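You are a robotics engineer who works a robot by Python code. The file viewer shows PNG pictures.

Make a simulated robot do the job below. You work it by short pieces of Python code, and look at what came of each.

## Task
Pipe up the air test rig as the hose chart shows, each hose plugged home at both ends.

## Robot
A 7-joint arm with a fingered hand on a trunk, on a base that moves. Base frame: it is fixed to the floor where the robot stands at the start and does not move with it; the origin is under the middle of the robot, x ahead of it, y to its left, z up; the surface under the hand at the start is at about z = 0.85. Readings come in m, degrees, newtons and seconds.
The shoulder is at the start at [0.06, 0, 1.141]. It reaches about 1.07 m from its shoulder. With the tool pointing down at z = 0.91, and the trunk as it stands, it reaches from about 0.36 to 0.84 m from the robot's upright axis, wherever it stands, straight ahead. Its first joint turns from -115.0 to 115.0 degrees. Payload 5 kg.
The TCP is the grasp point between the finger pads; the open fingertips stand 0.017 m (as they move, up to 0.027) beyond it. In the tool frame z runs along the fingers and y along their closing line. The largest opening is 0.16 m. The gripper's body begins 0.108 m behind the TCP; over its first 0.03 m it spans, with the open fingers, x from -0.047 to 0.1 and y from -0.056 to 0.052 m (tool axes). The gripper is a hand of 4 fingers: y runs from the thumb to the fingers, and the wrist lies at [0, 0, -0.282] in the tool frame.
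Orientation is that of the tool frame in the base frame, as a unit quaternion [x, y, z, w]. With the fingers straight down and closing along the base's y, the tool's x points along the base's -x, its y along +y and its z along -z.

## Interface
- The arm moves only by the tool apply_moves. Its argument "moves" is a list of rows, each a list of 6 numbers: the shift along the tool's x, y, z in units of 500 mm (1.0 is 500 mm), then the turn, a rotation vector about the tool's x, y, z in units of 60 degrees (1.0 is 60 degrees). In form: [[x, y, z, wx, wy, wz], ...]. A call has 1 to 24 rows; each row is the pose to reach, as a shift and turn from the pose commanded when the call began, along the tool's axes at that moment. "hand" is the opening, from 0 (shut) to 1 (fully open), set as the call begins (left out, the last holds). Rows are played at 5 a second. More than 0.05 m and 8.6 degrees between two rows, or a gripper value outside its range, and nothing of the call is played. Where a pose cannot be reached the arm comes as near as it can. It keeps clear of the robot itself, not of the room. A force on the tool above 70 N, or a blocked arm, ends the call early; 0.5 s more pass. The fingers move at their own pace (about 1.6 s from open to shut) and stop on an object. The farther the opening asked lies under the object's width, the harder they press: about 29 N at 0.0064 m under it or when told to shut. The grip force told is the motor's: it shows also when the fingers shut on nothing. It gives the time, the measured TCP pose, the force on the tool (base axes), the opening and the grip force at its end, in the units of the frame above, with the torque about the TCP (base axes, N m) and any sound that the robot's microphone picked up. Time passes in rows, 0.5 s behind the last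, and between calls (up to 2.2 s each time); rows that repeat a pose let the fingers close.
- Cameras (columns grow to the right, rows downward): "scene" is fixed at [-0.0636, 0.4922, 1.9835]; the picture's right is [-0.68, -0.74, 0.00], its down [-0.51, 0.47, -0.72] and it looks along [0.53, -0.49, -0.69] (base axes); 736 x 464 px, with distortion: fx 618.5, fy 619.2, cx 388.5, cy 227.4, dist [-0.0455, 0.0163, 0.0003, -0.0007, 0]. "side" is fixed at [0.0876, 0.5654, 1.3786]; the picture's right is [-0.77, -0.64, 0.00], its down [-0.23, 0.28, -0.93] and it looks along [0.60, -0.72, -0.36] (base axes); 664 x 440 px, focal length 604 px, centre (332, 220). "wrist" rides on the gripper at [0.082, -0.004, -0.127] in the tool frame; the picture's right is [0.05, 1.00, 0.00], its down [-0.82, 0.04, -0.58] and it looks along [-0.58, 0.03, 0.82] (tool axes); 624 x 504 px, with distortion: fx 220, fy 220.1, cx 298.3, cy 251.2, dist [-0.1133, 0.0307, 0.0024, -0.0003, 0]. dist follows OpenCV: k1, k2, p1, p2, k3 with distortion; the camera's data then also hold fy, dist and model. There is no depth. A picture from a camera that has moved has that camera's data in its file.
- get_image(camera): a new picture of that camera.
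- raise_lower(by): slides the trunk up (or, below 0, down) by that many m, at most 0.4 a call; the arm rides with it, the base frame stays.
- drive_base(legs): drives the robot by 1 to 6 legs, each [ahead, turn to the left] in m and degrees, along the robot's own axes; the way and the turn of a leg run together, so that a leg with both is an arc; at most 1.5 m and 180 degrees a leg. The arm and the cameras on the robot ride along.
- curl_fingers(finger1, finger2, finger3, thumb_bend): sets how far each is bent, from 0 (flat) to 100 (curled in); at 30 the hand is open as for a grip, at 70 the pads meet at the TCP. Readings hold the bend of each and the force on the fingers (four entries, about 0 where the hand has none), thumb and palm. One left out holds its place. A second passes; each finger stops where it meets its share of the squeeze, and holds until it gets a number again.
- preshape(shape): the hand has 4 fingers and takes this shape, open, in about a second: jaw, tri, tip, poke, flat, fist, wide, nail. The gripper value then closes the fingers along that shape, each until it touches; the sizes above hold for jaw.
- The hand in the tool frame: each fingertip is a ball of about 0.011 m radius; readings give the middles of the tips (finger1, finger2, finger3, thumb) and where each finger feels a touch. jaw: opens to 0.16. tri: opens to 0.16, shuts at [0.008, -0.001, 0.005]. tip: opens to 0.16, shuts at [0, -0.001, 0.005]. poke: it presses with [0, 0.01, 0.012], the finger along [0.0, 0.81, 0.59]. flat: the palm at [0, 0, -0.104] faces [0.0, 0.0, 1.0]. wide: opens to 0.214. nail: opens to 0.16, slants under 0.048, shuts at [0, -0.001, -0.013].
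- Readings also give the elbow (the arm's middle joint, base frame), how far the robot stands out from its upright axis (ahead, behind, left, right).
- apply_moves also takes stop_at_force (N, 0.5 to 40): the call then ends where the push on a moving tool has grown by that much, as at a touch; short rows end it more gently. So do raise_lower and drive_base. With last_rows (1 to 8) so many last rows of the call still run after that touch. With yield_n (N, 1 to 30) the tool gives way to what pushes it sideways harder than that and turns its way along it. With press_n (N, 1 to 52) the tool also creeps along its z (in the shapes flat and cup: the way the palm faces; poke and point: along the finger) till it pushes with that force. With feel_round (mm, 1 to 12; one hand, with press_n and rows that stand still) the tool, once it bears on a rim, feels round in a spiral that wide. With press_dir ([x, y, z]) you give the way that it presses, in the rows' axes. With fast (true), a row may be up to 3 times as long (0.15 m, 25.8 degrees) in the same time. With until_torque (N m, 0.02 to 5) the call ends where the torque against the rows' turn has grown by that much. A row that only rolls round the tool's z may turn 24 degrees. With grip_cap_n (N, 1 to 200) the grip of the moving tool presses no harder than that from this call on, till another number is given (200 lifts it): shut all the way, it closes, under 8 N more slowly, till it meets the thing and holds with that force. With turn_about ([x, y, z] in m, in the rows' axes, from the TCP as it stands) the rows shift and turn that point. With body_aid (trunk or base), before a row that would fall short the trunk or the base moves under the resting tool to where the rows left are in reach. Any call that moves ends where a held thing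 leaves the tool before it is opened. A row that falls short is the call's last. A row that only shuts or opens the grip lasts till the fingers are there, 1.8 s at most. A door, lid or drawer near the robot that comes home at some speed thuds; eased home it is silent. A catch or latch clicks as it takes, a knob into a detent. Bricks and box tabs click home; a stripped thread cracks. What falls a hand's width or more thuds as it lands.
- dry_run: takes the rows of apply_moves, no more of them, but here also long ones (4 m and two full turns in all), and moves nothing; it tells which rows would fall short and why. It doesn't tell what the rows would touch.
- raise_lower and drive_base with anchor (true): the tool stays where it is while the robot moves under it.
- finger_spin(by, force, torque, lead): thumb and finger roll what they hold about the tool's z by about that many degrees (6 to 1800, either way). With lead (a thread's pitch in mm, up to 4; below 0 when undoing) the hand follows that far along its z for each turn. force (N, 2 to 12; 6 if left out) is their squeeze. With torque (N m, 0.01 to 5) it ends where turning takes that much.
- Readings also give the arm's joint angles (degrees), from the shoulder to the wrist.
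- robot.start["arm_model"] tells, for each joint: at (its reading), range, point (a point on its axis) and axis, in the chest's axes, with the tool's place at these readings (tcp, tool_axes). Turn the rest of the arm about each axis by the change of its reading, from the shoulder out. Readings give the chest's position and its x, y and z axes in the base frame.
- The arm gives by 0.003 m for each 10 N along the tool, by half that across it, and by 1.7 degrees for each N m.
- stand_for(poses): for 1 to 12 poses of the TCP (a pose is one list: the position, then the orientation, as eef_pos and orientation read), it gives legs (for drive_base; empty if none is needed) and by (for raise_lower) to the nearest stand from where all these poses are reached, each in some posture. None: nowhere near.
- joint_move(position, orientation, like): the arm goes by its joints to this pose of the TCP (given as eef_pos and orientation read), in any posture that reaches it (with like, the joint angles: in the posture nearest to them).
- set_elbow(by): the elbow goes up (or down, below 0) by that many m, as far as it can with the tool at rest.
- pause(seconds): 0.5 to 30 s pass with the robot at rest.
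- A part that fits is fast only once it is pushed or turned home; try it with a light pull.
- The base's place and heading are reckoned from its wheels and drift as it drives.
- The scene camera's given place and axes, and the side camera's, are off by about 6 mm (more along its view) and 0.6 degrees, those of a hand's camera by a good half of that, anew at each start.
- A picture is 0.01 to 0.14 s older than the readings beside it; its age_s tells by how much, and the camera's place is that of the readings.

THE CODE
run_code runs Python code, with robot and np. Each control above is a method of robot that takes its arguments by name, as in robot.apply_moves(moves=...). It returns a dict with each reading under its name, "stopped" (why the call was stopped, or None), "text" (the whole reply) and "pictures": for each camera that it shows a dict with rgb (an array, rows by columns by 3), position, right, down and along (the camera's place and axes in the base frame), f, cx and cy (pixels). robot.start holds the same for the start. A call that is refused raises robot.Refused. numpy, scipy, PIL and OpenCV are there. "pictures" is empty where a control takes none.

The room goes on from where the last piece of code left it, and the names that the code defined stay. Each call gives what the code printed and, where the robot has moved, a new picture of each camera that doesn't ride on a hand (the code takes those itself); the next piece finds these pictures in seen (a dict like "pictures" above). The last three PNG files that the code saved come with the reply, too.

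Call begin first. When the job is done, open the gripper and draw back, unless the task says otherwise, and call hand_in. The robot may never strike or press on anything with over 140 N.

Request:
begin()

```text
The code runs in /workdir/runs/start0.
time: 0.0
eef_pos: [0.4187, -0.3491, 1.12]
orientation: [0.0, 1.0, 0.001, 0.001]
force: [0.3, -1.5, 0.8]
ft_torque: [-0.03, 0.03, -0.01]
grip_width: 0.1601
finger_force: 0.0
shape: jaw
bend: [30.0, 30.0, 30.0, 30.0]
finger forces: [0.0, 0.0, 0.1, 0.1, 0.0, 0.0]
fingertips: [[0.0303, 0.0897, 0.0069], [0.0001, 0.0895, 0.0071], [-0.0298, 0.0901, 0.0073], [0.0005, -0.092, 0.0044]]
joint angles: [74.5, 14.4, 35.6, 99.6, -32.3, 81.5, -149.8]
elbow: [0.1166, -0.1164, 1.5058]
trunk travel left (down, up): [-0.75, 0.24]
robot x, y, heading: [0.0009, -0.0001, 0.3]
stands out: [0.484, 0.302, 0.345, 0.457]
chest position: [0.0016, -0.0005, 1.1402]
chest axes: [[1.0, 0.0, 0.0], [0.0, 1.0, 0.0001], [0.0, -0.0001, 1.0]]
at 0 s; pictures: scene, side
```

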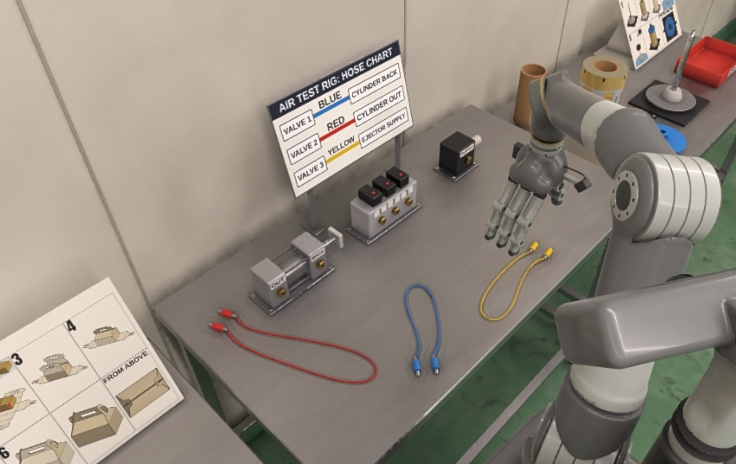

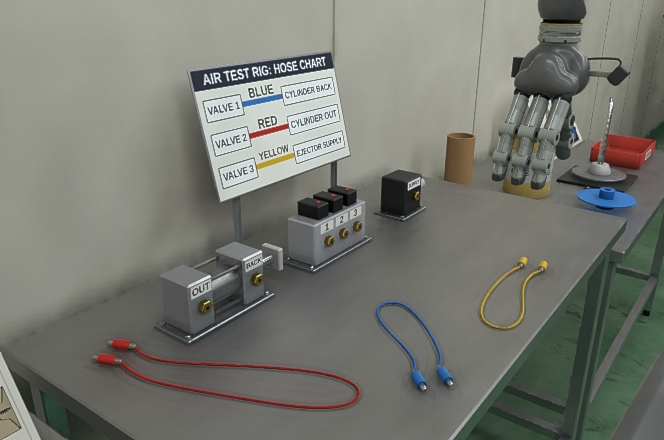

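```python
import numpy as np, cv2, json
from PIL import Image
print({k:v for k,v in robot.start.items() if k not in('pictures','text')})
def save(name,rgb,s=1,crop=None):
    im=Image.fromarray(rgb)
    if crop: im=im.crop(crop)
    if s!=1: im=im.resize((int(im.width*s),int(im.height*s)),Image.LANCZOS)
    im.save(name)
r=robot.get_image(camera='wrist')
print(r.keys())
w=r['pictures']['wrist']
print({k:v for k,v in w.items() if k!='rgb'})
for c,p in robot.start['pictures'].items(): print(c,{k:v for k,v in p.items() if k!='rgb'})
save('w.png',w['rgb'],2)
save('scene.png',robot.start['pictures']['scene']['rgb'],3,(180,100,600,420))
save('side.png',robot.start['pictures']['side']['rgb'],3,(60,140,600,430))
```

```text
{'stopped': None, 'time': 0.0, 'eef_pos': [0.4187, -0.3491, 1.12], 'orientation': [0.0, 1.0, 0.001, 0.001], 'force': [0.3, -1.5, 0.8], 'ft_torque': [-0.03, 0.03, -0.01], 'grip_width': 0.1601, 'finger_force': 0.0, 'shape': 'jaw', 'bend': [30.0, 30.0, 30.0, 30.0], 'finger forces': [0.0, 0.0, 0.1, 0.1, 0.0, 0.0], 'fingertips': [[0.0303, 0.0897, 0.0069], [0.0001, 0.0895, 0.0071], [-0.0298, 0.0901, 0.0073], [0.0005, -0.092, 0.0044]], 'joint angles': [74.5, 14.4, 35.6, 99.6, -32.3, 81.5, -149.8], 'elbow': [0.1166, -0.1164, 1.5058], 'trunk travel left (down, up)': [-0.75, 0.24], 'robot x, y, heading': [0.0009, -0.0001, 0.3], 'stands out': [0.484, 0.302, 0.345, 0.457], 'chest position': [0.0016, -0.0005, 1.1402], 'chest axes': [[1.0, 0.0, 0.0], [0.0, 1.0, 0.0001], [0.0, -0.0001, 1.0]], 'arm_model': {'at': [74.46, 14.44, 35.56, 99.57, -32.3, 81.47, -149.78], 'range': [[-112.0, 112.0], [-18.0, 155.0], [-147.0, 147.0], [2.0, 147.0], [-164.0, 164.0], [-164.0, 164.0], [-172.0, 172.0]], 'point': [[0.06, 0.0001, -0.0999], [0.06, 0.0001, 0.0001], [0.0677, -0.0278, 0.1125],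 [0.1163, -0.1167, 0.3667], [0.2183, -0.1998, 0.3577], [0.4186, -0.3482, 0.2612], [0.4186, -0.3482, 0.1912]], 'axis': [[0.0, -0.0001, -1.0], [0.9634, 0.268, 0.0], [0.0668, -0.2402, 0.9684], [0.6329, 0.7606, 0.145], [0.7495, -0.5549, -0.361], [0.7482, 0.4352, -0.5008], [-0.0003, -0.0009, -1.0]], 'slides': [False, False, False, False, False, False, False], 'tcp': [0.4186, -0.3484, -0.0205], 'tool_axes': [[-1.0, 0.0003, 0.0003], [0.0003, 1.0, -0.0009], [-0.0003, -0.0009, -1.0]]}}
dict_keys(['stopped', 'text', 'taken', 'pictures'])
{'position': array([ 0.3365, -0.3517,  1.248 ]), 'right': array([-5.060e-02,  9.987e-01,  7.000e-04]), 'down': array([0.8158, 0.0409, 0.5769]), 'along': array([ 0.576 ,  0.0298, -0.8169]), 'f': 220.0, 'cx': 298.3, 'cy': 251.2, 'fy': 220.1, 'dist': array([-0.1133,  0.0307,  0.0024, -0.0003,  0.    ]), 'model': 'radial', 'age_s': 0.025}
scene {'position': array([-0.0636,  0.4922,  1.9835]), 'right': array([-0.6754, -0.7375,  0.    ]), 'down': array([-0.5094,  0.4665, -0.7231]), 'along': array([ 0.5333, -0.4884, -0.6907]), 'f': 618.5, 'cx': 388.5, 'cy': 227.4, 'fy': 619.2, 'dist': array([-0.0455,  0.0163,  0.0003, -0.0007,  0.    ]), 'model': 'radial', 'age_s': 0.113}
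wrist {'position': array([ 0.3365, -0.3517,  1.248 ]), 'right': array([-5.060e-02,  9.987e-01,  7.000e-04]), 'down': array([0.8158, 0.0409, 0.5769]), 'along': array([ 0.576 ,  0.0298, -0.8169]), 'f': 220.0, 'cx': 298.3, 'cy': 251.2, 'fy': 220.1, 'dist': array([-0.1133,  0.0307,  0.0024, -0.0003,  0.    ]), 'model': 'radial', 'age_s': 0.025}
side {'position': array([0.0876, 0.5654, 1.3786]), 'right': array([-0.768 , -0.6405,  0.    ]), 'down': array([-0.23  ,  0.2758, -0.9333]), 'along': array([ 0.5977, -0.7168, -0.3591]), 'f': 604.4, 'cx': 332.0, 'cy': 220.0, 'age_s': 0.084}
at 0 s; pictures: w.png, scene.png, side.png
```

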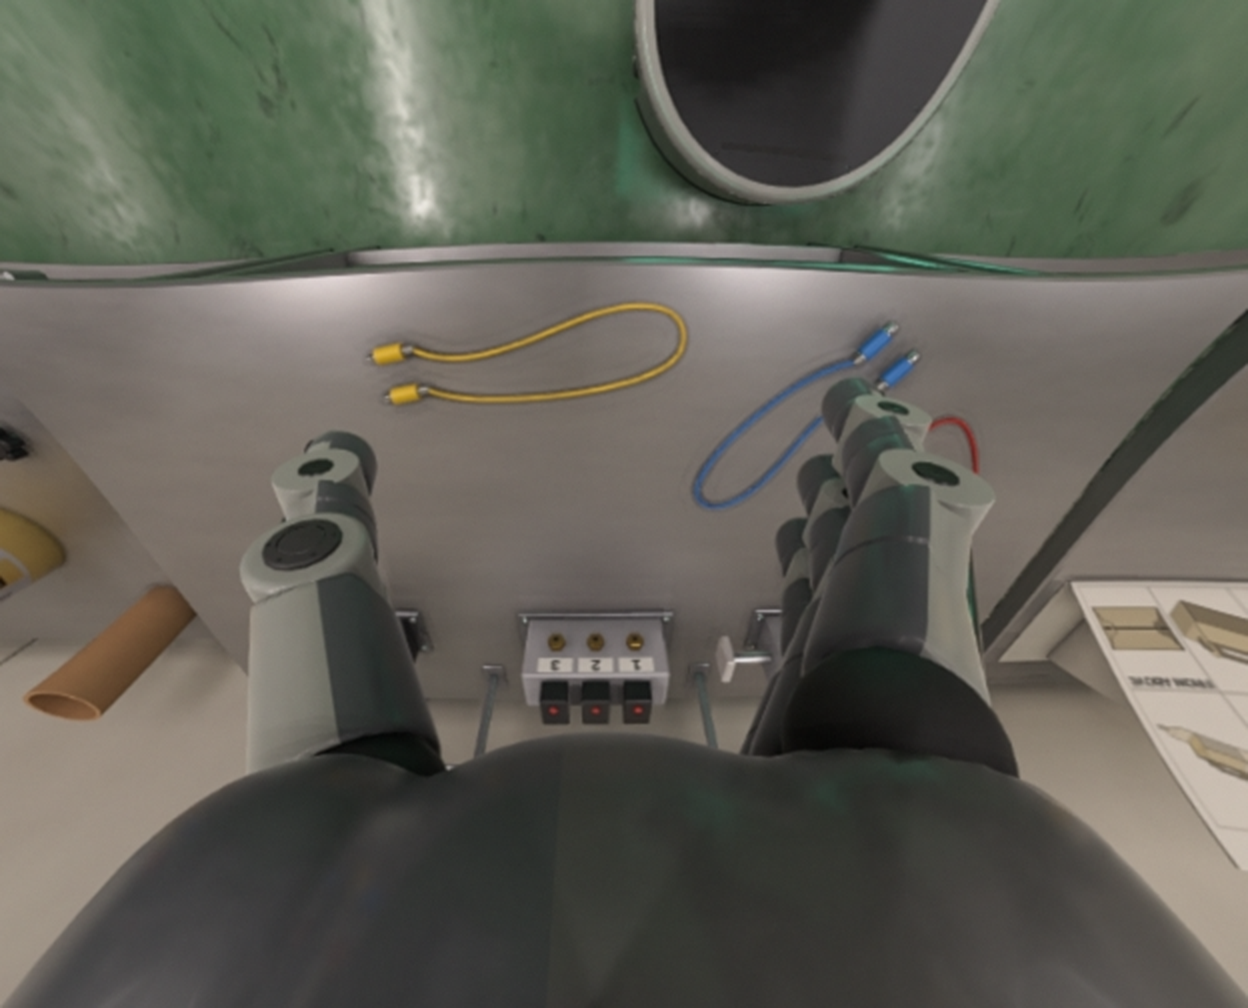

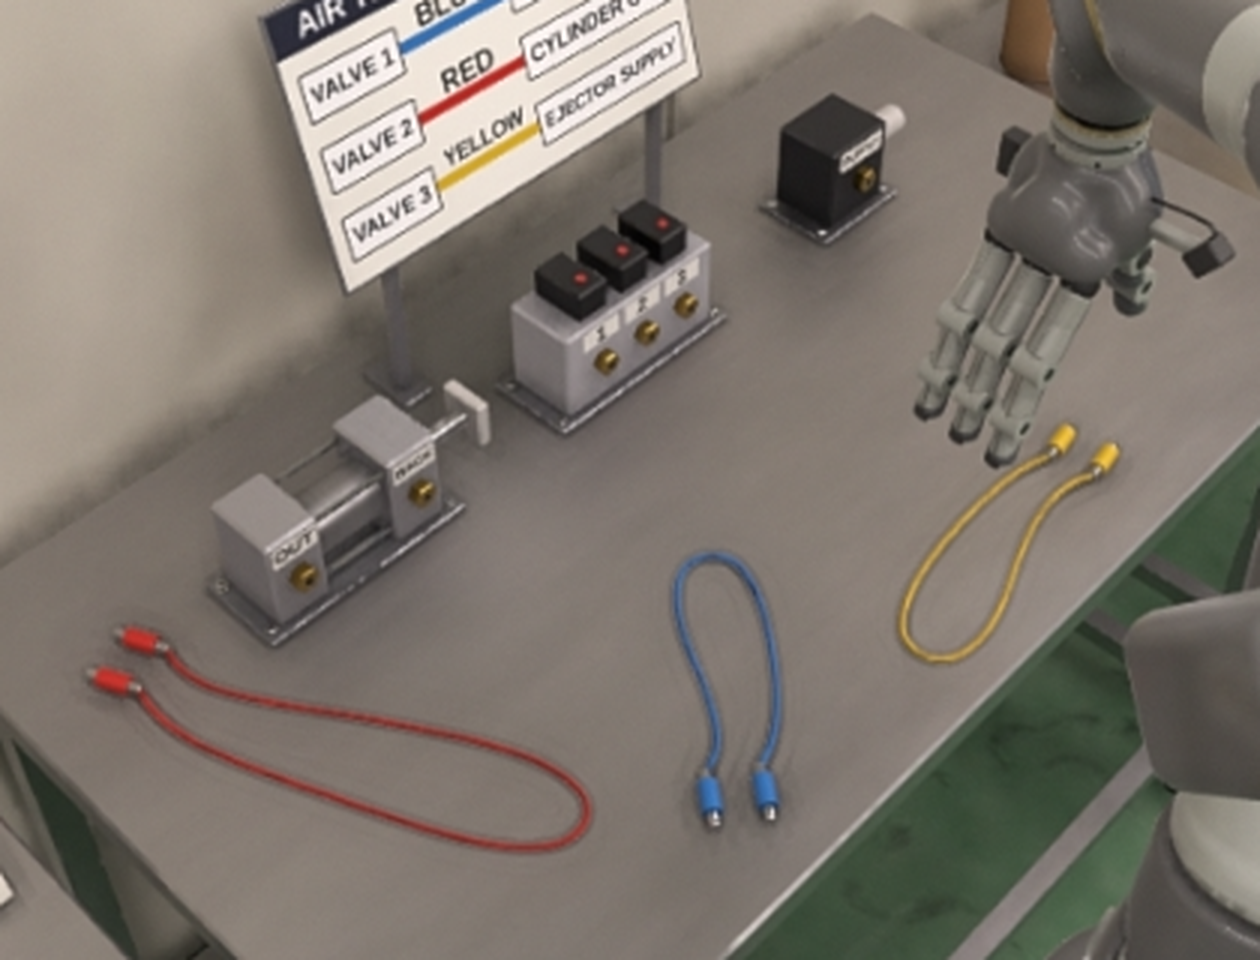

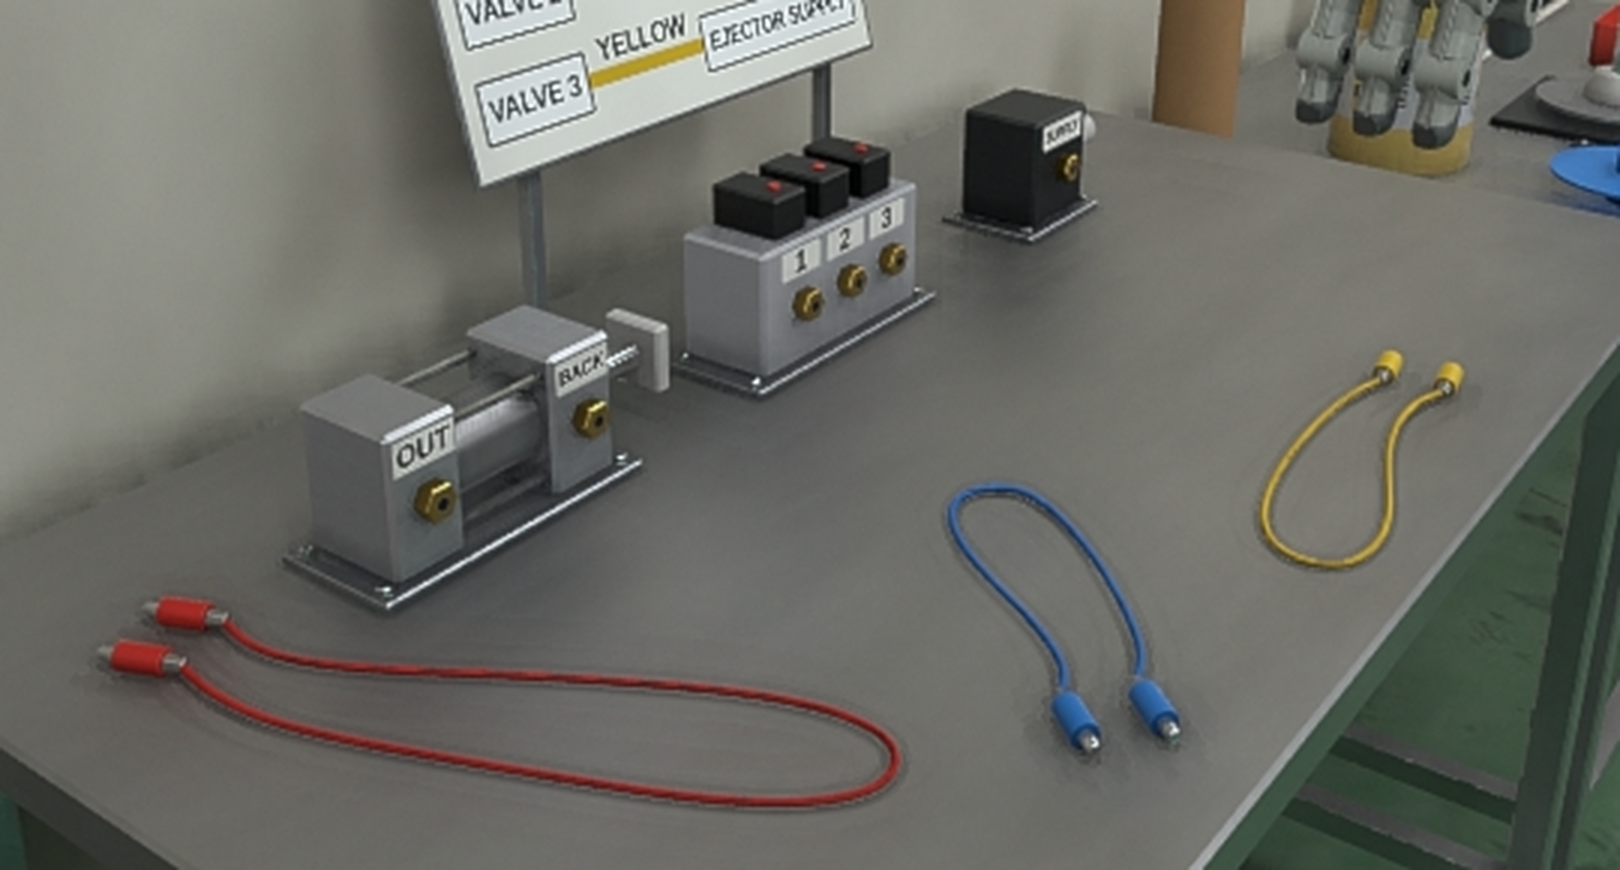

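```python
from scipy.spatial.transform import Rotation as Rot
def K(c): return np.array([[c['f'],0,c['cx']],[0,c.get('fy',c['f']),c['cy']],[0,0,1.]])
def D(c): return np.array(c.get('dist',np.zeros(5)),float)
def RC(c): return np.array([c['right'],c['down'],c['along']],float)
def ray(c,uv):
    p=cv2.undistortPointsIter(np.array([[uv]],float),K(c),D(c),None,None,(3,100,1e-9))[0,0]
    d=RC(c).T@np.array([p[0],p[1],1]); return np.array(c['position'],float),d/np.linalg.norm(d)
def proj(c,P):
    P=np.atleast_2d(np.array(P,float)); X=(P-c['position'])@RC(c).T
    return cv2.projectPoints(X,np.zeros(3),np.zeros(3),K(c),D(c))[0][:,0]
def onz(c,uv,z):
    o,d=ray(c,uv); return o+d*(z-o[2])/d[2]
def tri(obs):
    A=np.zeros((3,3));b=np.zeros(3)
    for c,uv in obs:
        o,d=ray(c,uv);M=np.eye(3)-np.outer(d,d);A+=M;b+=M@o
    P=np.linalg.solve(A,b)
    return P,[np.round(proj(c,P)[0]-uv,1) for c,uv in obs]
np.set_printoptions(precision=4,suppress=True,linewidth=150)
sc0=robot.start['pictures']['scene']; sd0=robot.start['pictures']['side']; w0=w
S=lambda x,y:(180+x/3-.33,100+y/3-.33)
T=lambda x,y:(60+x/3-.33,140+y/3-.33)
W=lambda x,y:(x/2-.25,y/2-.25)
pts={'v1':[(sc0,S(609,363)),(sd0,T(815,305)),(w0,W(635,641))],
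'v2':[(sc0,S(650,333)),(sd0,T(858,281)),(w0,W(596,641))],
'v3':[(sc0,S(688,305)),(sd0,T(900,259)),(w0,W(556,641))],
'out':[(sc0,S(306,578)),(sd0,T(441,503))],
'back':[(sc0,S(425,494)),(sd0,T(597,420))],
'sup':[(sc0,S(867,179)),(sd0,T(1074,168))],
'y1':[(sc0,S(1063,437)),(sd0,T(1389,364)),(w0,W(403,394))],
'y2':[(sc0,S(1106,457)),(sd0,T(1449,377)),(w0,W(387,354))],
'b1':[(sc0,S(711,795)),(sd0,T(1074,716)),(w0,W(898,371))],
'b2':[(sc0,S(766,789)),(sd0,T(1153,703)),(w0,W(876,343))],
'r1':[(sc0,S(141,641)),(sd0,T(183,612))],
'r2':[(sc0,S(112,682)),(sd0,T(139,658))]}
for k,o in pts.items(): print(k,*tri(o))
```

```text
v1 [ 0.7952 -0.2796  0.9043] [array([1.6, 0. ]), array([-0.5,  2.3]), array([0.4, 2.2])]
v2 [ 0.7977 -0.3291  0.9053] [array([1.4, 0.4]), array([-0.2,  2.2]), array([0.1, 2.6])]
v3 [ 0.8011 -0.3793  0.9052] [array([1.8, 0.5]), array([-0.5,  2.1]), array([0.1, 2.7])]
out [0.765  0.0577 0.9172] [array([0.6, 0.1]), array([-0.8, -0.2])]
back [ 0.7738 -0.0617  0.9159] [array([0.4, 0.1]), array([-0.5, -0.1])]
sup [ 0.8128 -0.6219  0.9126] [array([0.8, 0.4]), array([-1. , -0.4])]
y1 [ 0.496  -0.5232  0.8679] [array([0.7, 1. ]), array([1.3, 0.3]), array([0.4, 2.8])]
y2 [ 0.4578 -0.5311  0.8675] [array([0.3, 0.9]), array([1.5, 0. ]), array([0.4, 2.5])]
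b1 [ 0.4489 -0.061   0.8615] [array([ 0.8, -0.3]), array([2.3, 2.8]), array([0.5, 2.8])]
b2 [ 0.4255 -0.0935  0.8619] [array([ 0.9, -0.3]), array([2.3, 2.6]), array([0.5, 3. ])]
r1 [0.8256 0.1725 0.8832] [array([ 0.1, -0. ]), array([-0.1, -0. ])]
r2 [0.8066 0.2085 0.8832] [array([ 0.3, -0. ]), array([-0.5, -0. ])]
at 0 s; pictures: none, as the robot has not moved
```

```python
def show(r,keys=('stopped','time','eef_pos','orientation','force','ft_torque','grip_width','finger_force','fingertips','joint angles')):
    print({k:r.get(k) for k in keys})
ims=[]
for sh in ['tri','tip','nail']:
    r=robot.preshape(shape=sh); print(r['text'])
    r=robot.apply_moves(moves=[[0]*6]*6,hand=0.2); print(r['text']); print(r['pictures'].keys())
    a=robot.get_image(camera='wrist')['pictures']['wrist']['rgb']
    b=robot.get_image(camera='side')['pictures']['side']['rgb']
    b=np.array(Image.fromarray(b).crop((440,0,664,230)).resize((491,504),Image.LANCZOS))
    ims.append(np.hstack([a,b]))
save('shapes.png',np.vstack(ims))
```

```text
time: 0.9
eef_pos: [0.4187, -0.3491, 1.12]
orientation: [0.0, 1.0, 0.001, 0.001]
force: [-0.2, -0.4, 0.9]
ft_torque: [0.01, 0.02, -0.02]
grip_width: 0.1601
finger_force: 0.1
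shape: tri
bend: [30.0, 30.0, 3.0, 29.0]
finger forces: [0.1, 0.0, 0.0, 0.0, 0.0, 0.0]
fingertips: [[0.0303, 0.0897, 0.0069], [0.0001, 0.0895, 0.0071], [-0.0302, 0.122, -0.0129], [-0.0003, -0.0938, 0.0044]]
joint angles: [74.5, 14.4, 35.6, 99.6, -32.3, 81.5, -149.8]
elbow: [0.1166, -0.1164, 1.5058]
trunk travel left (down, up): [-0.75, 0.24]
robot x, y, heading: [0.0009, -0.0001, 0.3]
stands out: [0.484, 0.302, 0.345, 0.457]
chest position: [0.0016, -0.0005, 1.1402]
chest axes: [[1.0, 0.0, 0.0], [0.0, 1.0, 0.0001], [0.0, -0.0001, 1.0]]
time: 4.7
eef_pos: [0.4187, -0.3491, 1.12]
orientation: [0.0, 1.0, 0.001, 0.001]
force: [-0.2, 1.3, 0.2]
mean force: [-0.04, 0.1, 0.03]
ft_torque: [-0.01, 0.03, 0.01]
grip_width: 0.0323
finger_force: 0.0
shape: tri
bend: [62.0, 62.0, 2.0, 62.0]
finger forces: [0.0, 0.1, 0.0, 0.1, 0.0, 0.0]
fingertips: [[0.0303, 0.0265, 0.0059], [0.0002, 0.0263, 0.0061], [-0.03, 0.1237, -0.0148], [0.0006, -0.0291, 0.0043]]
joint angles: [74.5, 14.4, 35.6, 99.6, -32.3, 81.5, -149.8]
elbow: [0.1166, -0.1164, 1.5058]
joints allow a turn about the tool's z of: [330.0, -20.0]
trunk travel left (down, up): [-0.75, 0.24]
robot x, y, heading: [0.0009, -0.0001, 0.3]
stands out: [0.485, 0.302, 0.345, 0.43]
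chest position: [0.0016, -0.0005, 1.1402]
chest axes: [[1.0, 0.0, 0.0], [0.0, 1.0, 0.0001], [0.0, -0.0001, 1.0]]
dict_keys([])
time: 5.5
eef_pos: [0.4187, -0.349, 1.12]
orientation: [0.0, 1.0, 0.001, 0.001]
force: [0.3, -0.1, 0.1]
ft_torque: [-0.02, -0.01, 0.0]
grip_width: 0.1602
finger_force: 0.0
shape: tip
bend: [10.0, 31.0, 2.0, 31.0]
finger forces: [0.1, 0.1, 0.1, 0.1, 0.1, 0.0]
fingertips: [[0.0304, 0.115, -0.0067], [0.0002, 0.0892, 0.0072], [-0.03, 0.1237, -0.0148], [-0.0003, -0.0895, 0.0065]]
joint angles: [74.5, 14.4, 35.6, 99.6, -32.3, 81.5, -149.8]
elbow: [0.1166, -0.1164, 1.5058]
trunk travel left (down, up): [-0.75, 0.24]
robot x, y, heading: [0.0009, -0.0001, 0.3]
stands out: [0.485, 0.302, 0.345, 0.455]
chest position: [0.0016, -0.0005, 1.1402]
chest axes: [[1.0, 0.0, 0.0], [0.0, 1.0, 0.0001], [0.0, -0.0001, 1.0]]
time: 9.3
eef_pos: [0.4187, -0.3491, 1.12]
orientation: [0.0, 1.0, 0.001, 0.001]
force: [-0.3, -0.2, 0.2]
mean force: [-0.06, -0.04, -0.1]
ft_torque: [0.02, -0.03, -0.01]
grip_width: 0.0308
finger_force: 0.0
shape: tip
bend: [1.0, 62.0, 2.0, 62.0]
finger forces: [0.0, 0.1, 0.1, 0.0, 0.0, 0.0]
fingertips: [[0.0305, 0.1249, -0.0149], [-0.0003, 0.0259, 0.0061], [-0.0299, 0.1227, -0.013], [-0.0004, -0.0295, 0.0041]]
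joint angles: [74.5, 14.4, 35.6, 99.6, -32.3, 81.5, -149.8]
elbow: [0.1166, -0.1164, 1.5058]
joints allow a turn about the tool's z of: [330.0, -20.0]
trunk travel left (down, up): [-0.75, 0.24]
robot x, y, heading: [0.0009, -0.0001, 0.3]
stands out: [0.484, 0.302, 0.345, 0.43]
chest position: [0.0016, -0.0005, 1.1402]
chest axes: [[1.0, 0.0, 0.0], [0.0, 1.0, 0.0001], [0.0, -0.0001, 1.0]]
dict_keys([])
time: 10.2
eef_pos: [0.4187, -0.3491, 1.12]
orientation: [0.0, 1.0, 0.001, 0.001]
force: [0.5, 0.1, 0.0]
ft_torque: [-0.07, 0.0, 0.01]
grip_width: 0.1593
finger_force: 0.1
shape: nail
bend: [1.0, 31.0, 2.0, 31.0]
finger forces: [0.0, 0.0, 0.1, 0.1, 0.1, 0.0]
fingertips: [[0.0305, 0.1249, -0.0149], [0.0005, 0.089, 0.007], [-0.0299, 0.1227, -0.013], [0.001, -0.0897, 0.0062]]
joint angles: [74.5, 14.4, 35.6, 99.6, -32.3, 81.5, -149.8]
elbow: [0.1166, -0.1164, 1.5058]
trunk travel left (down, up): [-0.75, 0.24]
robot x, y, heading: [0.0009, -0.0001, 0.3]
stands out: [0.485, 0.302, 0.345, 0.455]
chest position: [0.0016, -0.0005, 1.1402]
chest axes: [[1.0, 0.0, 0.0], [0.0, 1.0, 0.0001], [0.0, -0.0001, 1.0]]
time: 13.8
eef_pos: [0.4187, -0.3491, 1.12]
orientation: [0.0, 1.0, 0.001, 0.001]
force: [0.7, -0.6, -0.3]
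mean force: [0.01, -0.03, 0.01]
ft_torque: [0.0, 0.01, 0.02]
grip_width: 0.0318
finger_force: 0.0
shape: nail
bend: [1.0, 67.0, 3.0, 52.0]
finger forces: [0.0, 0.0, 0.0, 0.0, 0.1, 0.0]
fingertips: [[0.0305, 0.1249, -0.0149], [0.0003, 0.0277, -0.0114], [-0.0302, 0.1221, -0.0122], [0.0001, -0.029, -0.0135]]
joint angles: [74.5, 14.4, 35.6, 99.6, -32.3, 81.5, -149.8]
elbow: [0.1166, -0.1164, 1.5058]
joints allow a turn about the tool's z of: [330.0, -20.0]
trunk travel left (down, up): [-0.75, 0.24]
robot x, y, heading: [0.0009, -0.0001, 0.3]
stands out: [0.485, 0.302, 0.345, 0.441]
chest position: [0.0016, -0.0005, 1.1402]
chest axes: [[1.0, 0.0, 0.0], [0.0, 1.0, 0.0001], [0.0, -0.0001, 1.0]]
dict_keys([])
at 14 s; pictures: scene, side, shapes.png
```

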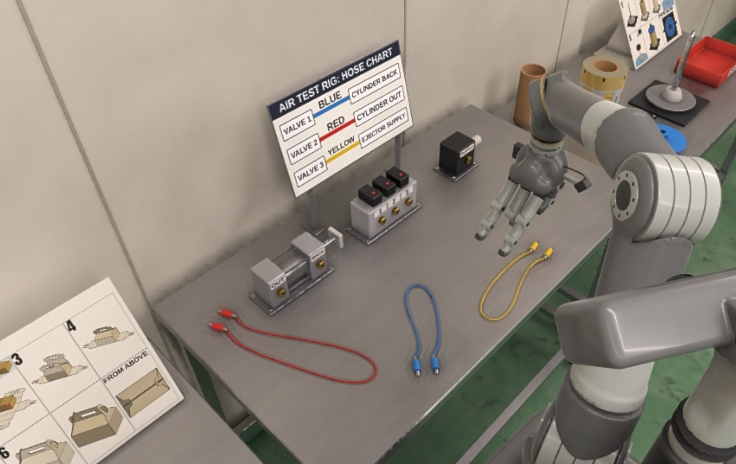

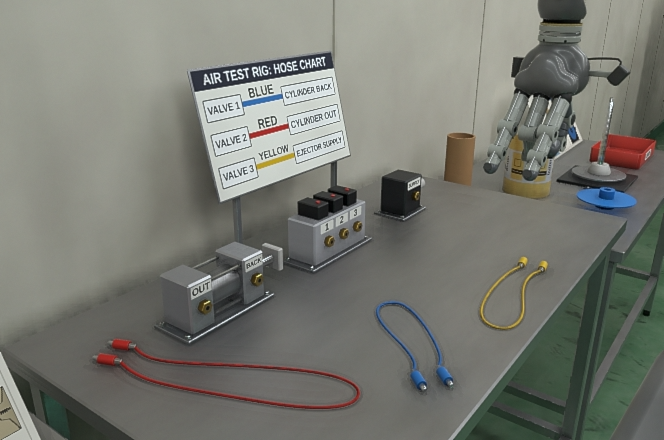

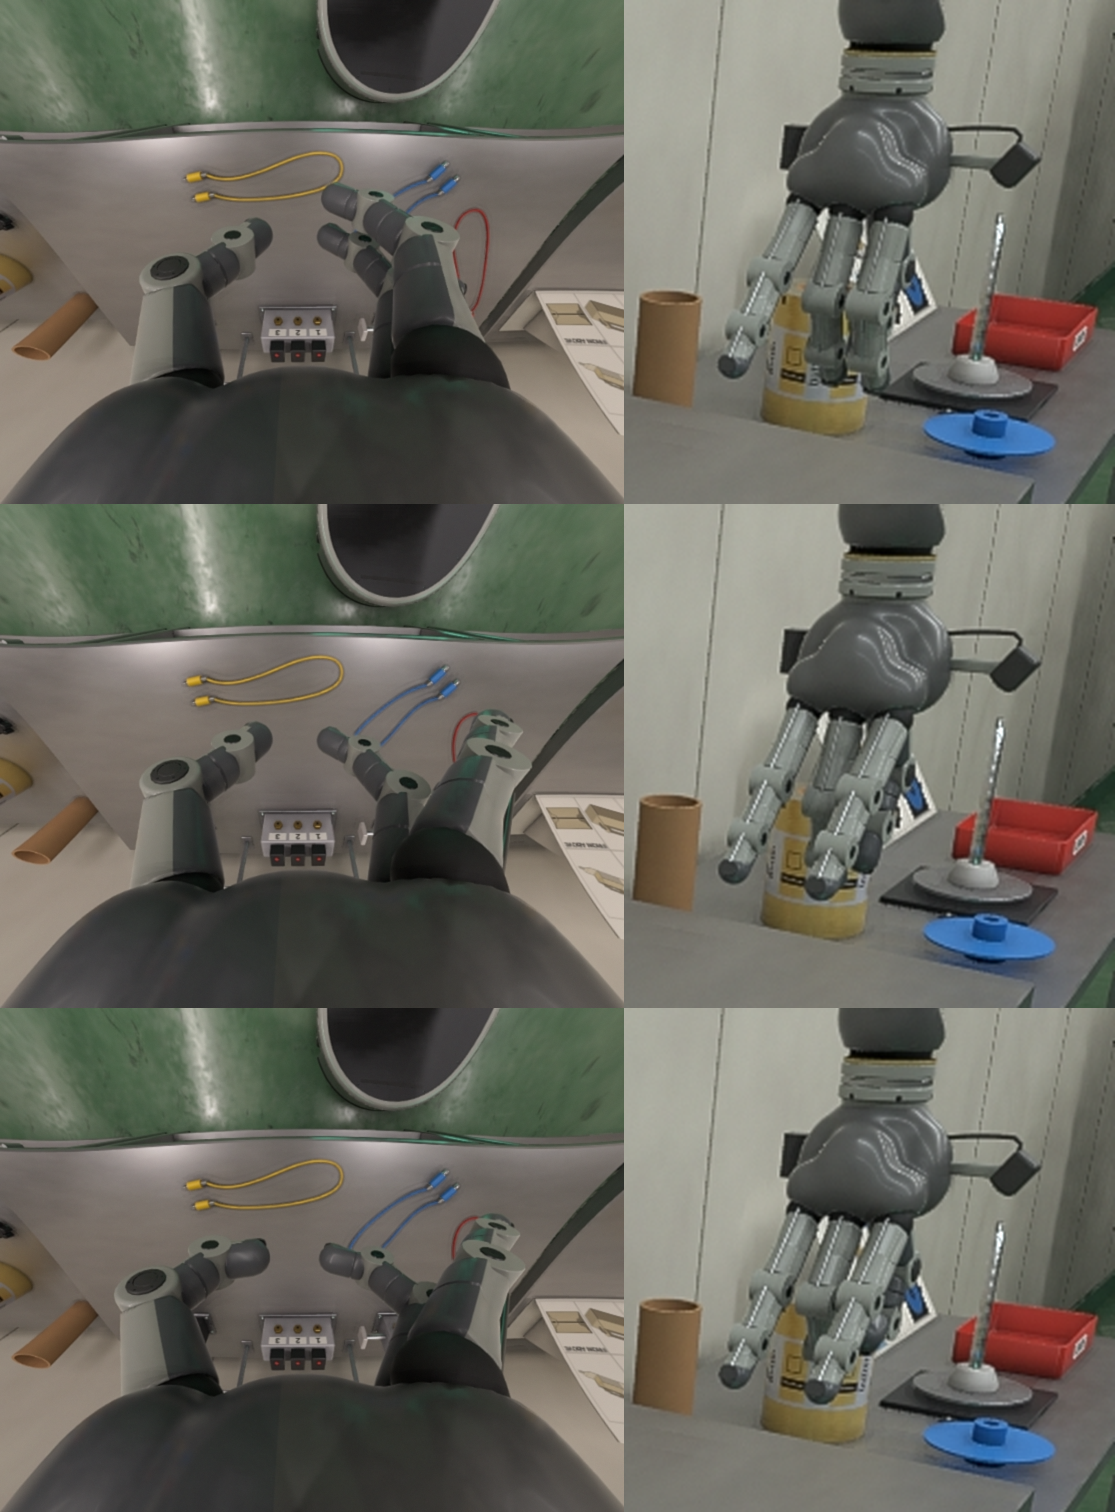

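```python
from scipy.spatial.transform import Slerp
def Rt(yaw,tilt,roll=0):
    y=np.radians(yaw);t=np.radians(tilt)
    d=np.array([np.cos(y),np.sin(y),0]);up=np.array([0,0,1.])
    z=np.sin(t)*d-np.cos(t)*up; Y=np.cross(up,d); X=np.cross(Y,z)
    R=np.array([X,Y,z]).T
    return Rot.from_rotvec(d*np.radians(roll)).as_matrix()@R
ST={'r':r}
def cur():
    r=ST['r']; return np.array(r['eef_pos']),Rot.from_quat(r['orientation']).as_matrix()
ST['cmd']=cur()
def upd(r): ST['r']=r; return r
def brief(r):
    print('t',r['time'],'stop',r['stopped'],'p',r['eef_pos'],'F',r.get('mean force',r['force']),'T',r['ft_torque'],'w',r['grip_width'],'ff',r['finger_force'],'J',r['joint angles'], {k:v for k,v in r.items() if 'sound' in k or 'heard' in k})
def path(p0,R0,p1,R1,step=0.03,astep=6):
    rv=Rot.from_matrix(R0.T@R1).as_rotvec()
    n=int(max(1,np.ceil(np.linalg.norm(p1-p0)/step),np.ceil(np.degrees(np.linalg.norm(rv))/astep)))
    return [(p0+(p1-p0)*i/n,R0@Rot.from_rotvec(rv*i/n).as_matrix()) for i in range(1,n+1)]
def rows(p0,R0,poses):
    return [list(map(float,np.r_[R0.T@(p-p0)/0.5,np.degrees(Rot.from_matrix(R0.T@R).as_rotvec())/60])) for p,R in poses]
def play(poses,verbose=True,**kw):
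    while poses:
        ch,poses=poses[:24],poses[24:]
        p0,R0=ST['cmd']
        r=upd(robot.apply_moves(moves=rows(p0,R0,ch),**kw))
        kw.pop('hand',None)
        if r['stopped']:
            ST['cmd']=cur(); print(r['text']); return r
        ST['cmd']=ch[-1]
    if verbose:
        brief(r); p,R=cur(); print('  err mm',np.round((p-ST['cmd'][0])*1e3,1),'deg',np.round(np.degrees(Rot.from_matrix(R@ST['cmd'][1].T).as_rotvec()),2))
    return r
def go(p,R=None,step=0.03,astep=6,hold=0,**kw):
    p0,R0=ST['cmd']; R=R0 if R is None else R
    ps=path(p0,R0,np.array(p,float),R,step,astep)
    return play(ps+[ps[-1]]*hold,**kw)
VIEWS=[]
def snap(cam='wrist'):
    c=robot.get_image(camera=cam)['pictures'][cam]
    if cam=='wrist':
        c['tp'],c['tR']=cur(); VIEWS.append(c); c['id']=len(VIEWS)-1
    return c
w0['tp']=np.array(robot.start['eef_pos']); w0['tR']=Rot.from_quat(robot.start['orientation']).as_matrix(); w0['id']=0; VIEWS.append(w0)
r=upd(robot.preshape(shape='tip'))
ims=[]
for f in [(100,100),(85,85)]:
    r=upd(robot.curl_fingers(finger1=f[0],finger3=f[1])); print(r['bend'],r['fingertips'],r['finger forces'],r['shape'])
    r=upd(robot.curl_fingers(finger2=62,thumb_bend=62)); print(r['bend'],r['fingertips'],r['finger forces'],r['shape'])
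    a=robot.get_image(camera='wrist')['pictures']['wrist']['rgb']
    b=robot.get_image(camera='side')['pictures']['side']['rgb']
    b=np.array(Image.fromarray(b).crop((440,0,664,230)).resize((491,504),Image.LANCZOS))
    ims.append(np.hstack([a,b]))
save('shapes.png',np.vstack(ims))
```

```text
[36.0, 29.0, 38.0, 29.0] [[0.0306, 0.0764, 0.0134], [-0.0009, 0.0907, 0.0065], [-0.0304, 0.0707, 0.0146], [-0.0004, -0.0919, 0.0036]] [0.1, 0.0, 0.0, 0.1, 0.1, 0.0] fingers
[70.0, 50.0, 68.0, 62.0] [[0.0301, 0.0062, 0.0104], [-0.0003, 0.0471, 0.0152], [-0.0303, 0.0086, 0.014], [-0.0003, -0.0506, 0.0118]] [0.0, 0.0, 0.0, 0.0, 0.0, 0.1] fingers
[77.0, 62.0, 73.0, 62.0] [[0.0308, -0.0056, -0.0023], [0.0004, 0.0269, 0.0053], [-0.0304, 0.0011, 0.0068], [-0.0005, -0.028, 0.004]] [0.0, 0.0, 0.1, 0.1, 0.0, 0.1] fingers
[84.0, 62.0, 81.0, 62.0] [[0.0304, -0.0159, -0.0203], [0.0, 0.0264, 0.006], [-0.0298, -0.0119, -0.0099], [0.0002, -0.0291, 0.0043]] [0.1, 0.0, 0.0, 0.0, 0.0, 0.0] fingers
at 20 s; pictures: scene, side, shapes.png
```

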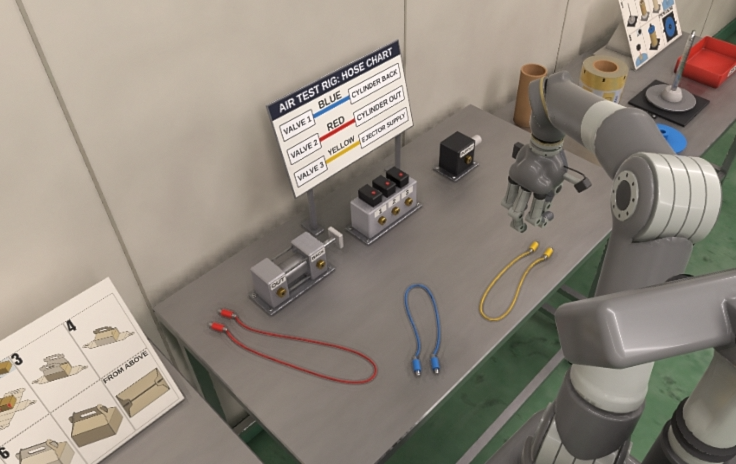

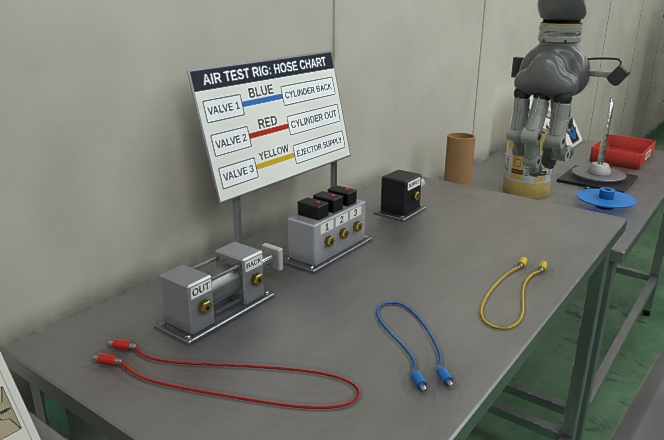

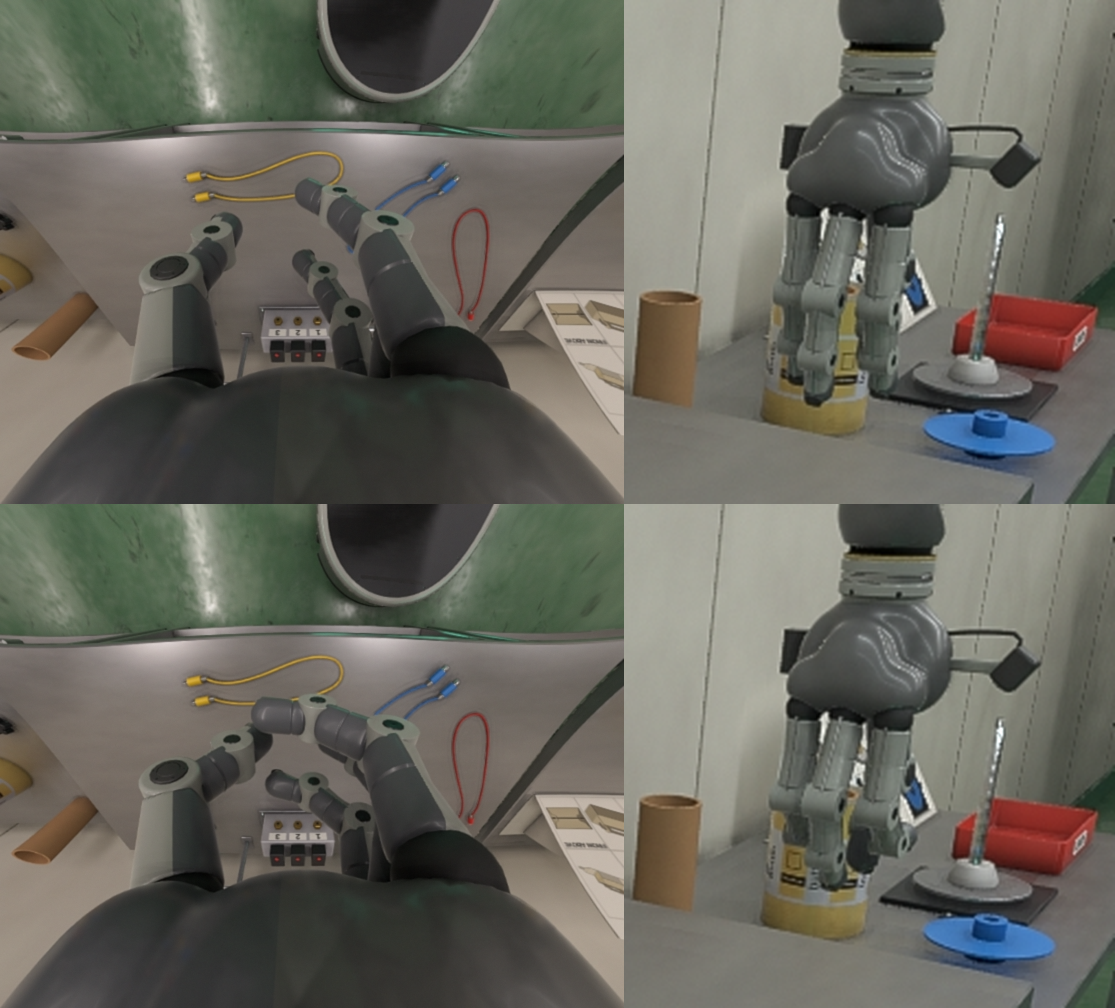

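```python
r=upd(robot.curl_fingers(finger1=100,finger3=100)); r=upd(robot.pause(seconds=2)); print(r['bend'],r['fingertips'],r['finger forces'],r['shape'])
a=robot.get_image(camera='wrist')['pictures']['wrist']['rgb']
b=robot.get_image(camera='side')['pictures']['side']['rgb']
b=np.array(Image.fromarray(b).crop((440,0,664,230)).resize((491,504),Image.LANCZOS))
save('shapes.png',np.hstack([a,b]))
r=upd(robot.preshape(shape='tip')); r=upd(robot.pause(seconds=2))
go([0.66,-0.33,0.98],Rt(0,30),hold=3,hand=0.6)
c=snap(); save('w1.png',c['rgb'][::-1,::-1],2)
```

```text
[100.0, 62.0, 100.0, 63.0] [[0.0303, -0.0245, -0.0534], [0.0, 0.0264, 0.006], [-0.0295, -0.0255, -0.0523], [0.0004, -0.0181, -0.0047]] [0.0, 0.0, 0.1, 0.0, 0.0, 0.0] fingers
t 28.8 stop None p [0.6606, -0.3301, 0.9801] F [0.54, 0.1, 0.27] T [-0.03, -0.02, 0.01] w 0.0961 ff 0.0 J [63.4, 37.7, 37.3, 97.9, -17.6, 30.1, -126.7] {}
  err mm [ 0.6 -0.1  0.1] deg [ 0.03  0.2  -0.11]
at 29 s; pictures: scene, side, shapes.png, w1.png
```

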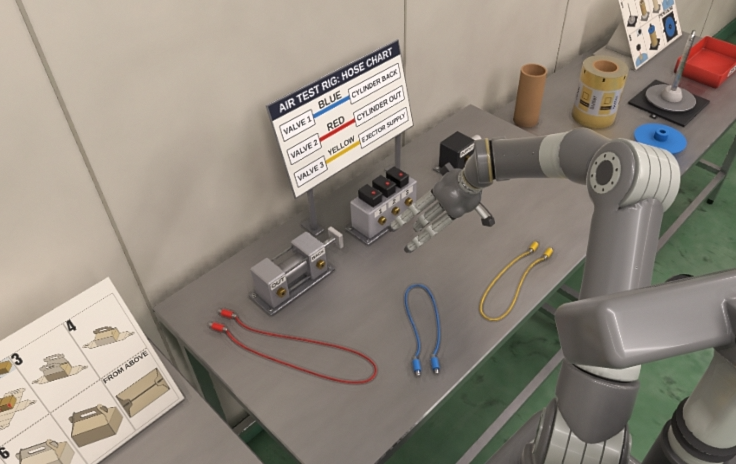

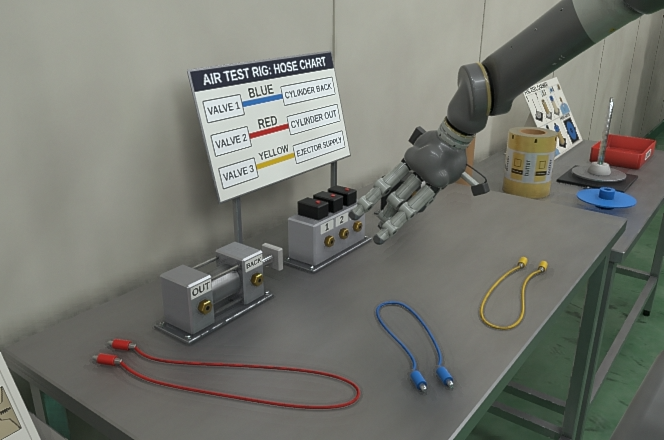

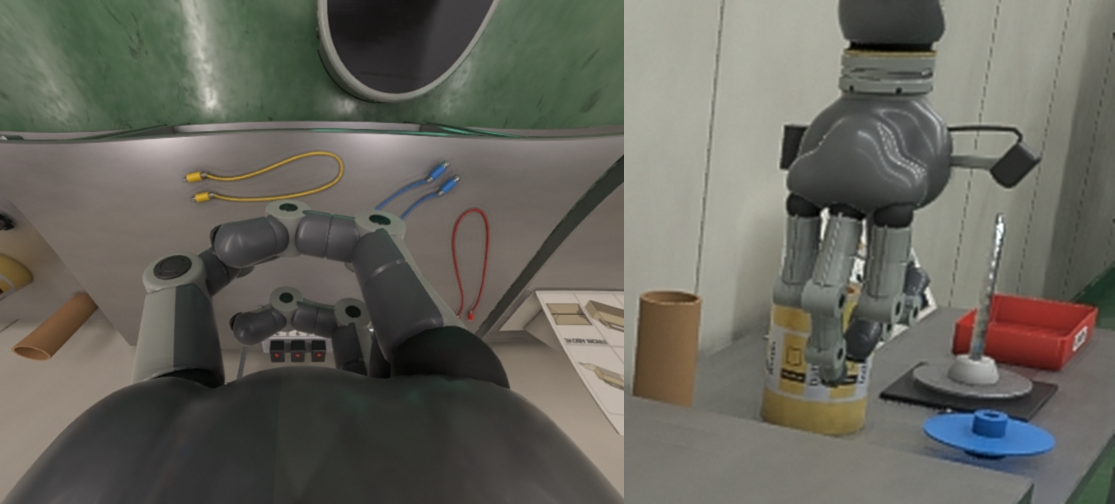

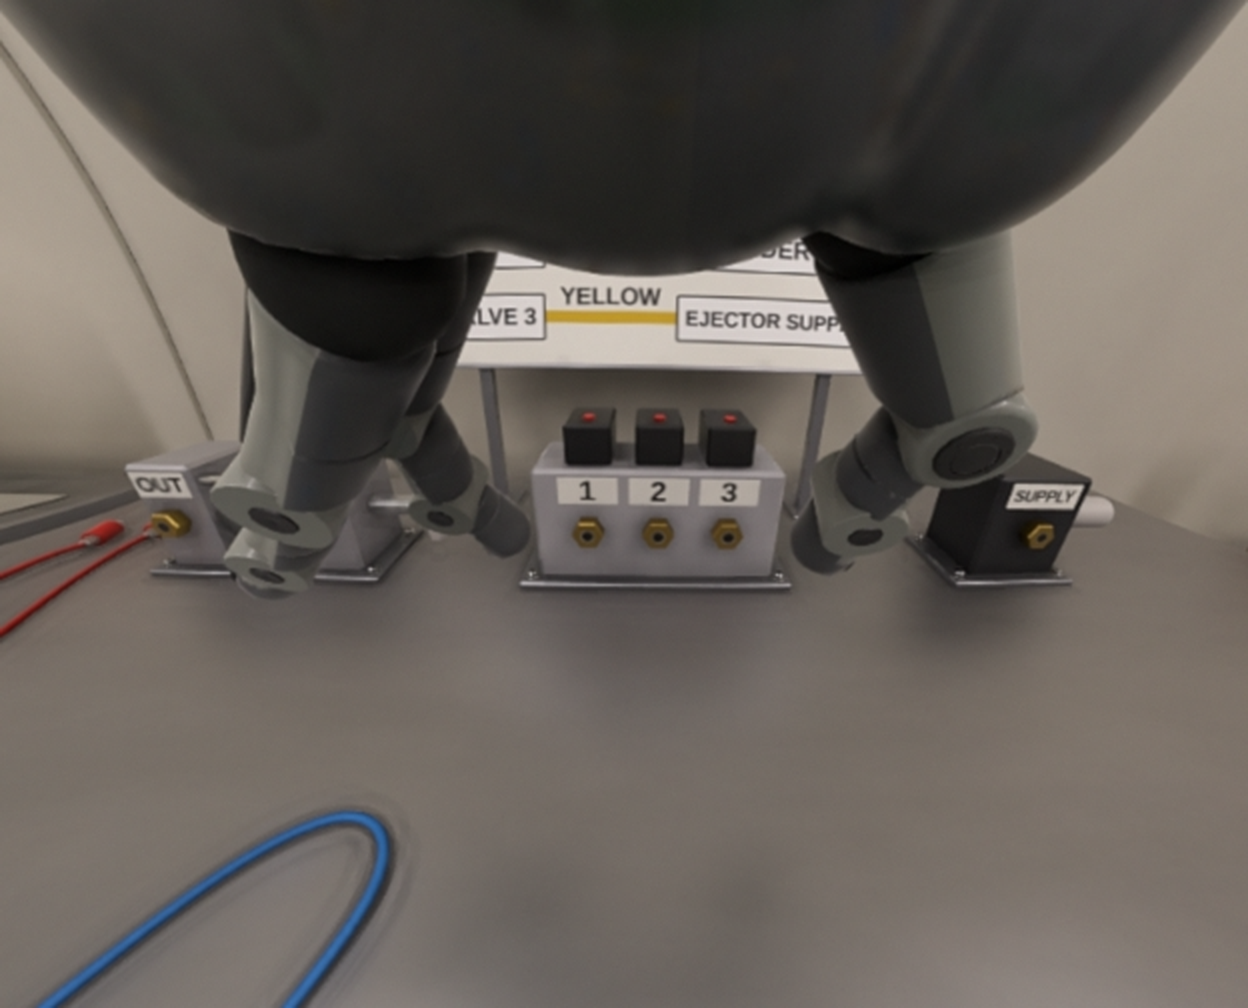

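```python
def flip(c): return np.ascontiguousarray(c['rgb'][::-1,::-1])
for p,yaw,t in [([0.73,-0.33,0.93],0,35),([0.72,-0.40,0.94],30,30),([0.72,-0.27,0.94],-30,30),([0.70,-0.45,0.96],0,40),([0.75,-0.62,0.93],0,35),([0.74,-0.56,0.94],-30,30),([0.70,-0.33,0.96],0,10),([0.69,-0.17,0.96],0,40),([0.70,-0.06,0.93],0,35),([0.69,0.06,0.93],0,35),([0.69,-0.04,0.94],30,30),([0.67,0.05,0.95],-30,30)]:
    r=go(p,Rt(yaw,t),hold=2)
    if r['stopped']: break
    c=snap()
ims=[flip(c) for c in VIEWS[2:]]
save('m1.png',np.vstack([np.hstack(ims[i:i+3]) for i in range(0,12,3)]))
```

```text
t 30.3 stop None p [0.7297, -0.3297, 0.9312] F [0.38, -0.05, 0.1] T [0.02, -0.01, 0.01] w 0.0961 ff 0.0 J [56.9, 48.0, 34.6, 90.1, -18.3, 22.0, -123.0] {}
  err mm [-0.3  0.3  1.2] deg [0.11 0.34 0.03]
t 32.0 stop None p [0.72, -0.3988, 0.9394] F [-0.54, 0.26, -0.03] T [0.0, -0.04, -0.02] w 0.0962 ff 0.0 J [62.4, 64.2, 45.9, 60.0, -32.0, 64.1, -172.0] {}
  err mm [ 0.   1.2 -0.6] deg [-0.11 -0.03 -0.03]
t 35.1 stop None p [0.7203, -0.2702, 0.9377] F [-0.03, -0.04, -0.31] T [0.02, -0.02, -0.03] w 0.0962 ff 0.1 J [20.0, 36.8, -0.3, 97.1, -22.0, 20.0, -70.4] {}
  err mm [ 0.3 -0.2 -2.3] deg [-0.35  0.09  0.02]
t 37.3 stop None p [0.6993, -0.4508, 0.9596] F [-0.2, -0.22, 0.29] T [0.02, 0.01, 0.0] w 0.0962 ff 0.1 J [74.2, 56.5, 48.9, 81.5, -27.6, 30.2, -133.8] {}
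  err mm [-0.7 -0.8 -0.4] deg [ 0.    0.12 -0.  ]
t 39.3 stop None p [0.741, -0.5913, 0.9359] F [0.6, 0.3, 0.2] T [0.03, 0.02, -0.02] w 0.0962 ff 0.0 J [52.9, 83.4, 41.0, 12.5, -34.0, 73.8, -162.7] {}
  err mm [-9.  28.7  5.9] deg [-0.4  -0.75 -0.25]
t 41.3 stop None p [0.7302, -0.5325, 0.9444] F [-0.41, 0.18, 0.23] T [0.02, 0.01, 0.01] w 0.0962 ff 0.1 J [53.1, 58.6, 26.3, 60.1, -36.6, 41.1, -97.8] {}
  err mm [-9.8 27.5  4.4] deg [-0.24 -0.57 -0.16]
t 43.6 stop None p [0.6906, -0.3011, 0.9618] F [-0.27, 0.83, 0.1] T [-0.01, 0.0, -0.01] w 0.0962 ff 0.1 J [47.3, 46.5, 32.3, 77.6, -40.3, 61.7, -119.1] {}
  err mm [-9.4 28.9  1.8] deg [-0.45 -0.67 -0.15]
t 45.7 stop None p [0.6816, -0.1421, 0.9616] F [0.28, 0.27, -0.05] T [0.01, -0.01, 0.03] w 0.0962 ff 0.1 J [39.1, 27.6, 24.7, 119.6, -25.5, -4.9, -82.5] {}
  err mm [-8.4 27.9  1.6] deg [-0.58 -0.75 -0.09]
t 47.2 stop None p [0.6909, -0.0315, 0.9318] F [-0.25, 0.02, -0.07] T [0.0, -0.01, -0.04] w 0.0962 ff 0.0 J [6.1, 28.0, 2.9, 118.3, -14.3, -2.5, -78.1] {}
  err mm [-9.1 28.5  1.8] deg [-0.29 -0.89 -0.21]
t 49.0 stop None p [0.6803, 0.0874, 0.9311] F [0.06, -0.14, -0.22] T [-0.01, -0.01, 0.0] w 0.0962 ff 0.0 J [-26.4, 29.1, -17.6, 118.7, -4.1, -1.9, -71.1] {}
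  err mm [-9.7 27.4  1.1] deg [-0.29 -0.89 -0.21]
t 50.9 stop None p [0.6811, -0.0119, 0.9414] F [-0.68, 0.51, 0.29] T [-0.03, 0.01, 0.0] w 0.0962 ff 0.0 J [44.6, 36.6, 43.8, 111.6, -22.4, 19.3, -121.7] {}
  err mm [-8.9 28.1  1.4] deg [-0.49 -0.65  0.2 ]
t 53.9 stop None p [0.6612, 0.0776, 0.9507] F [-0.47, -0.04, -0.01] T [0.0, -0.01, 0.02] w 0.0962 ff 0.0 J [-44.3, 31.4, -32.4, 112.1, -24.8, 23.5, -30.3] {}
  err mm [-8.8 27.6  0.7] deg [-0.25 -1.06 -0.12]
at 54 s; pictures: scene, side
```

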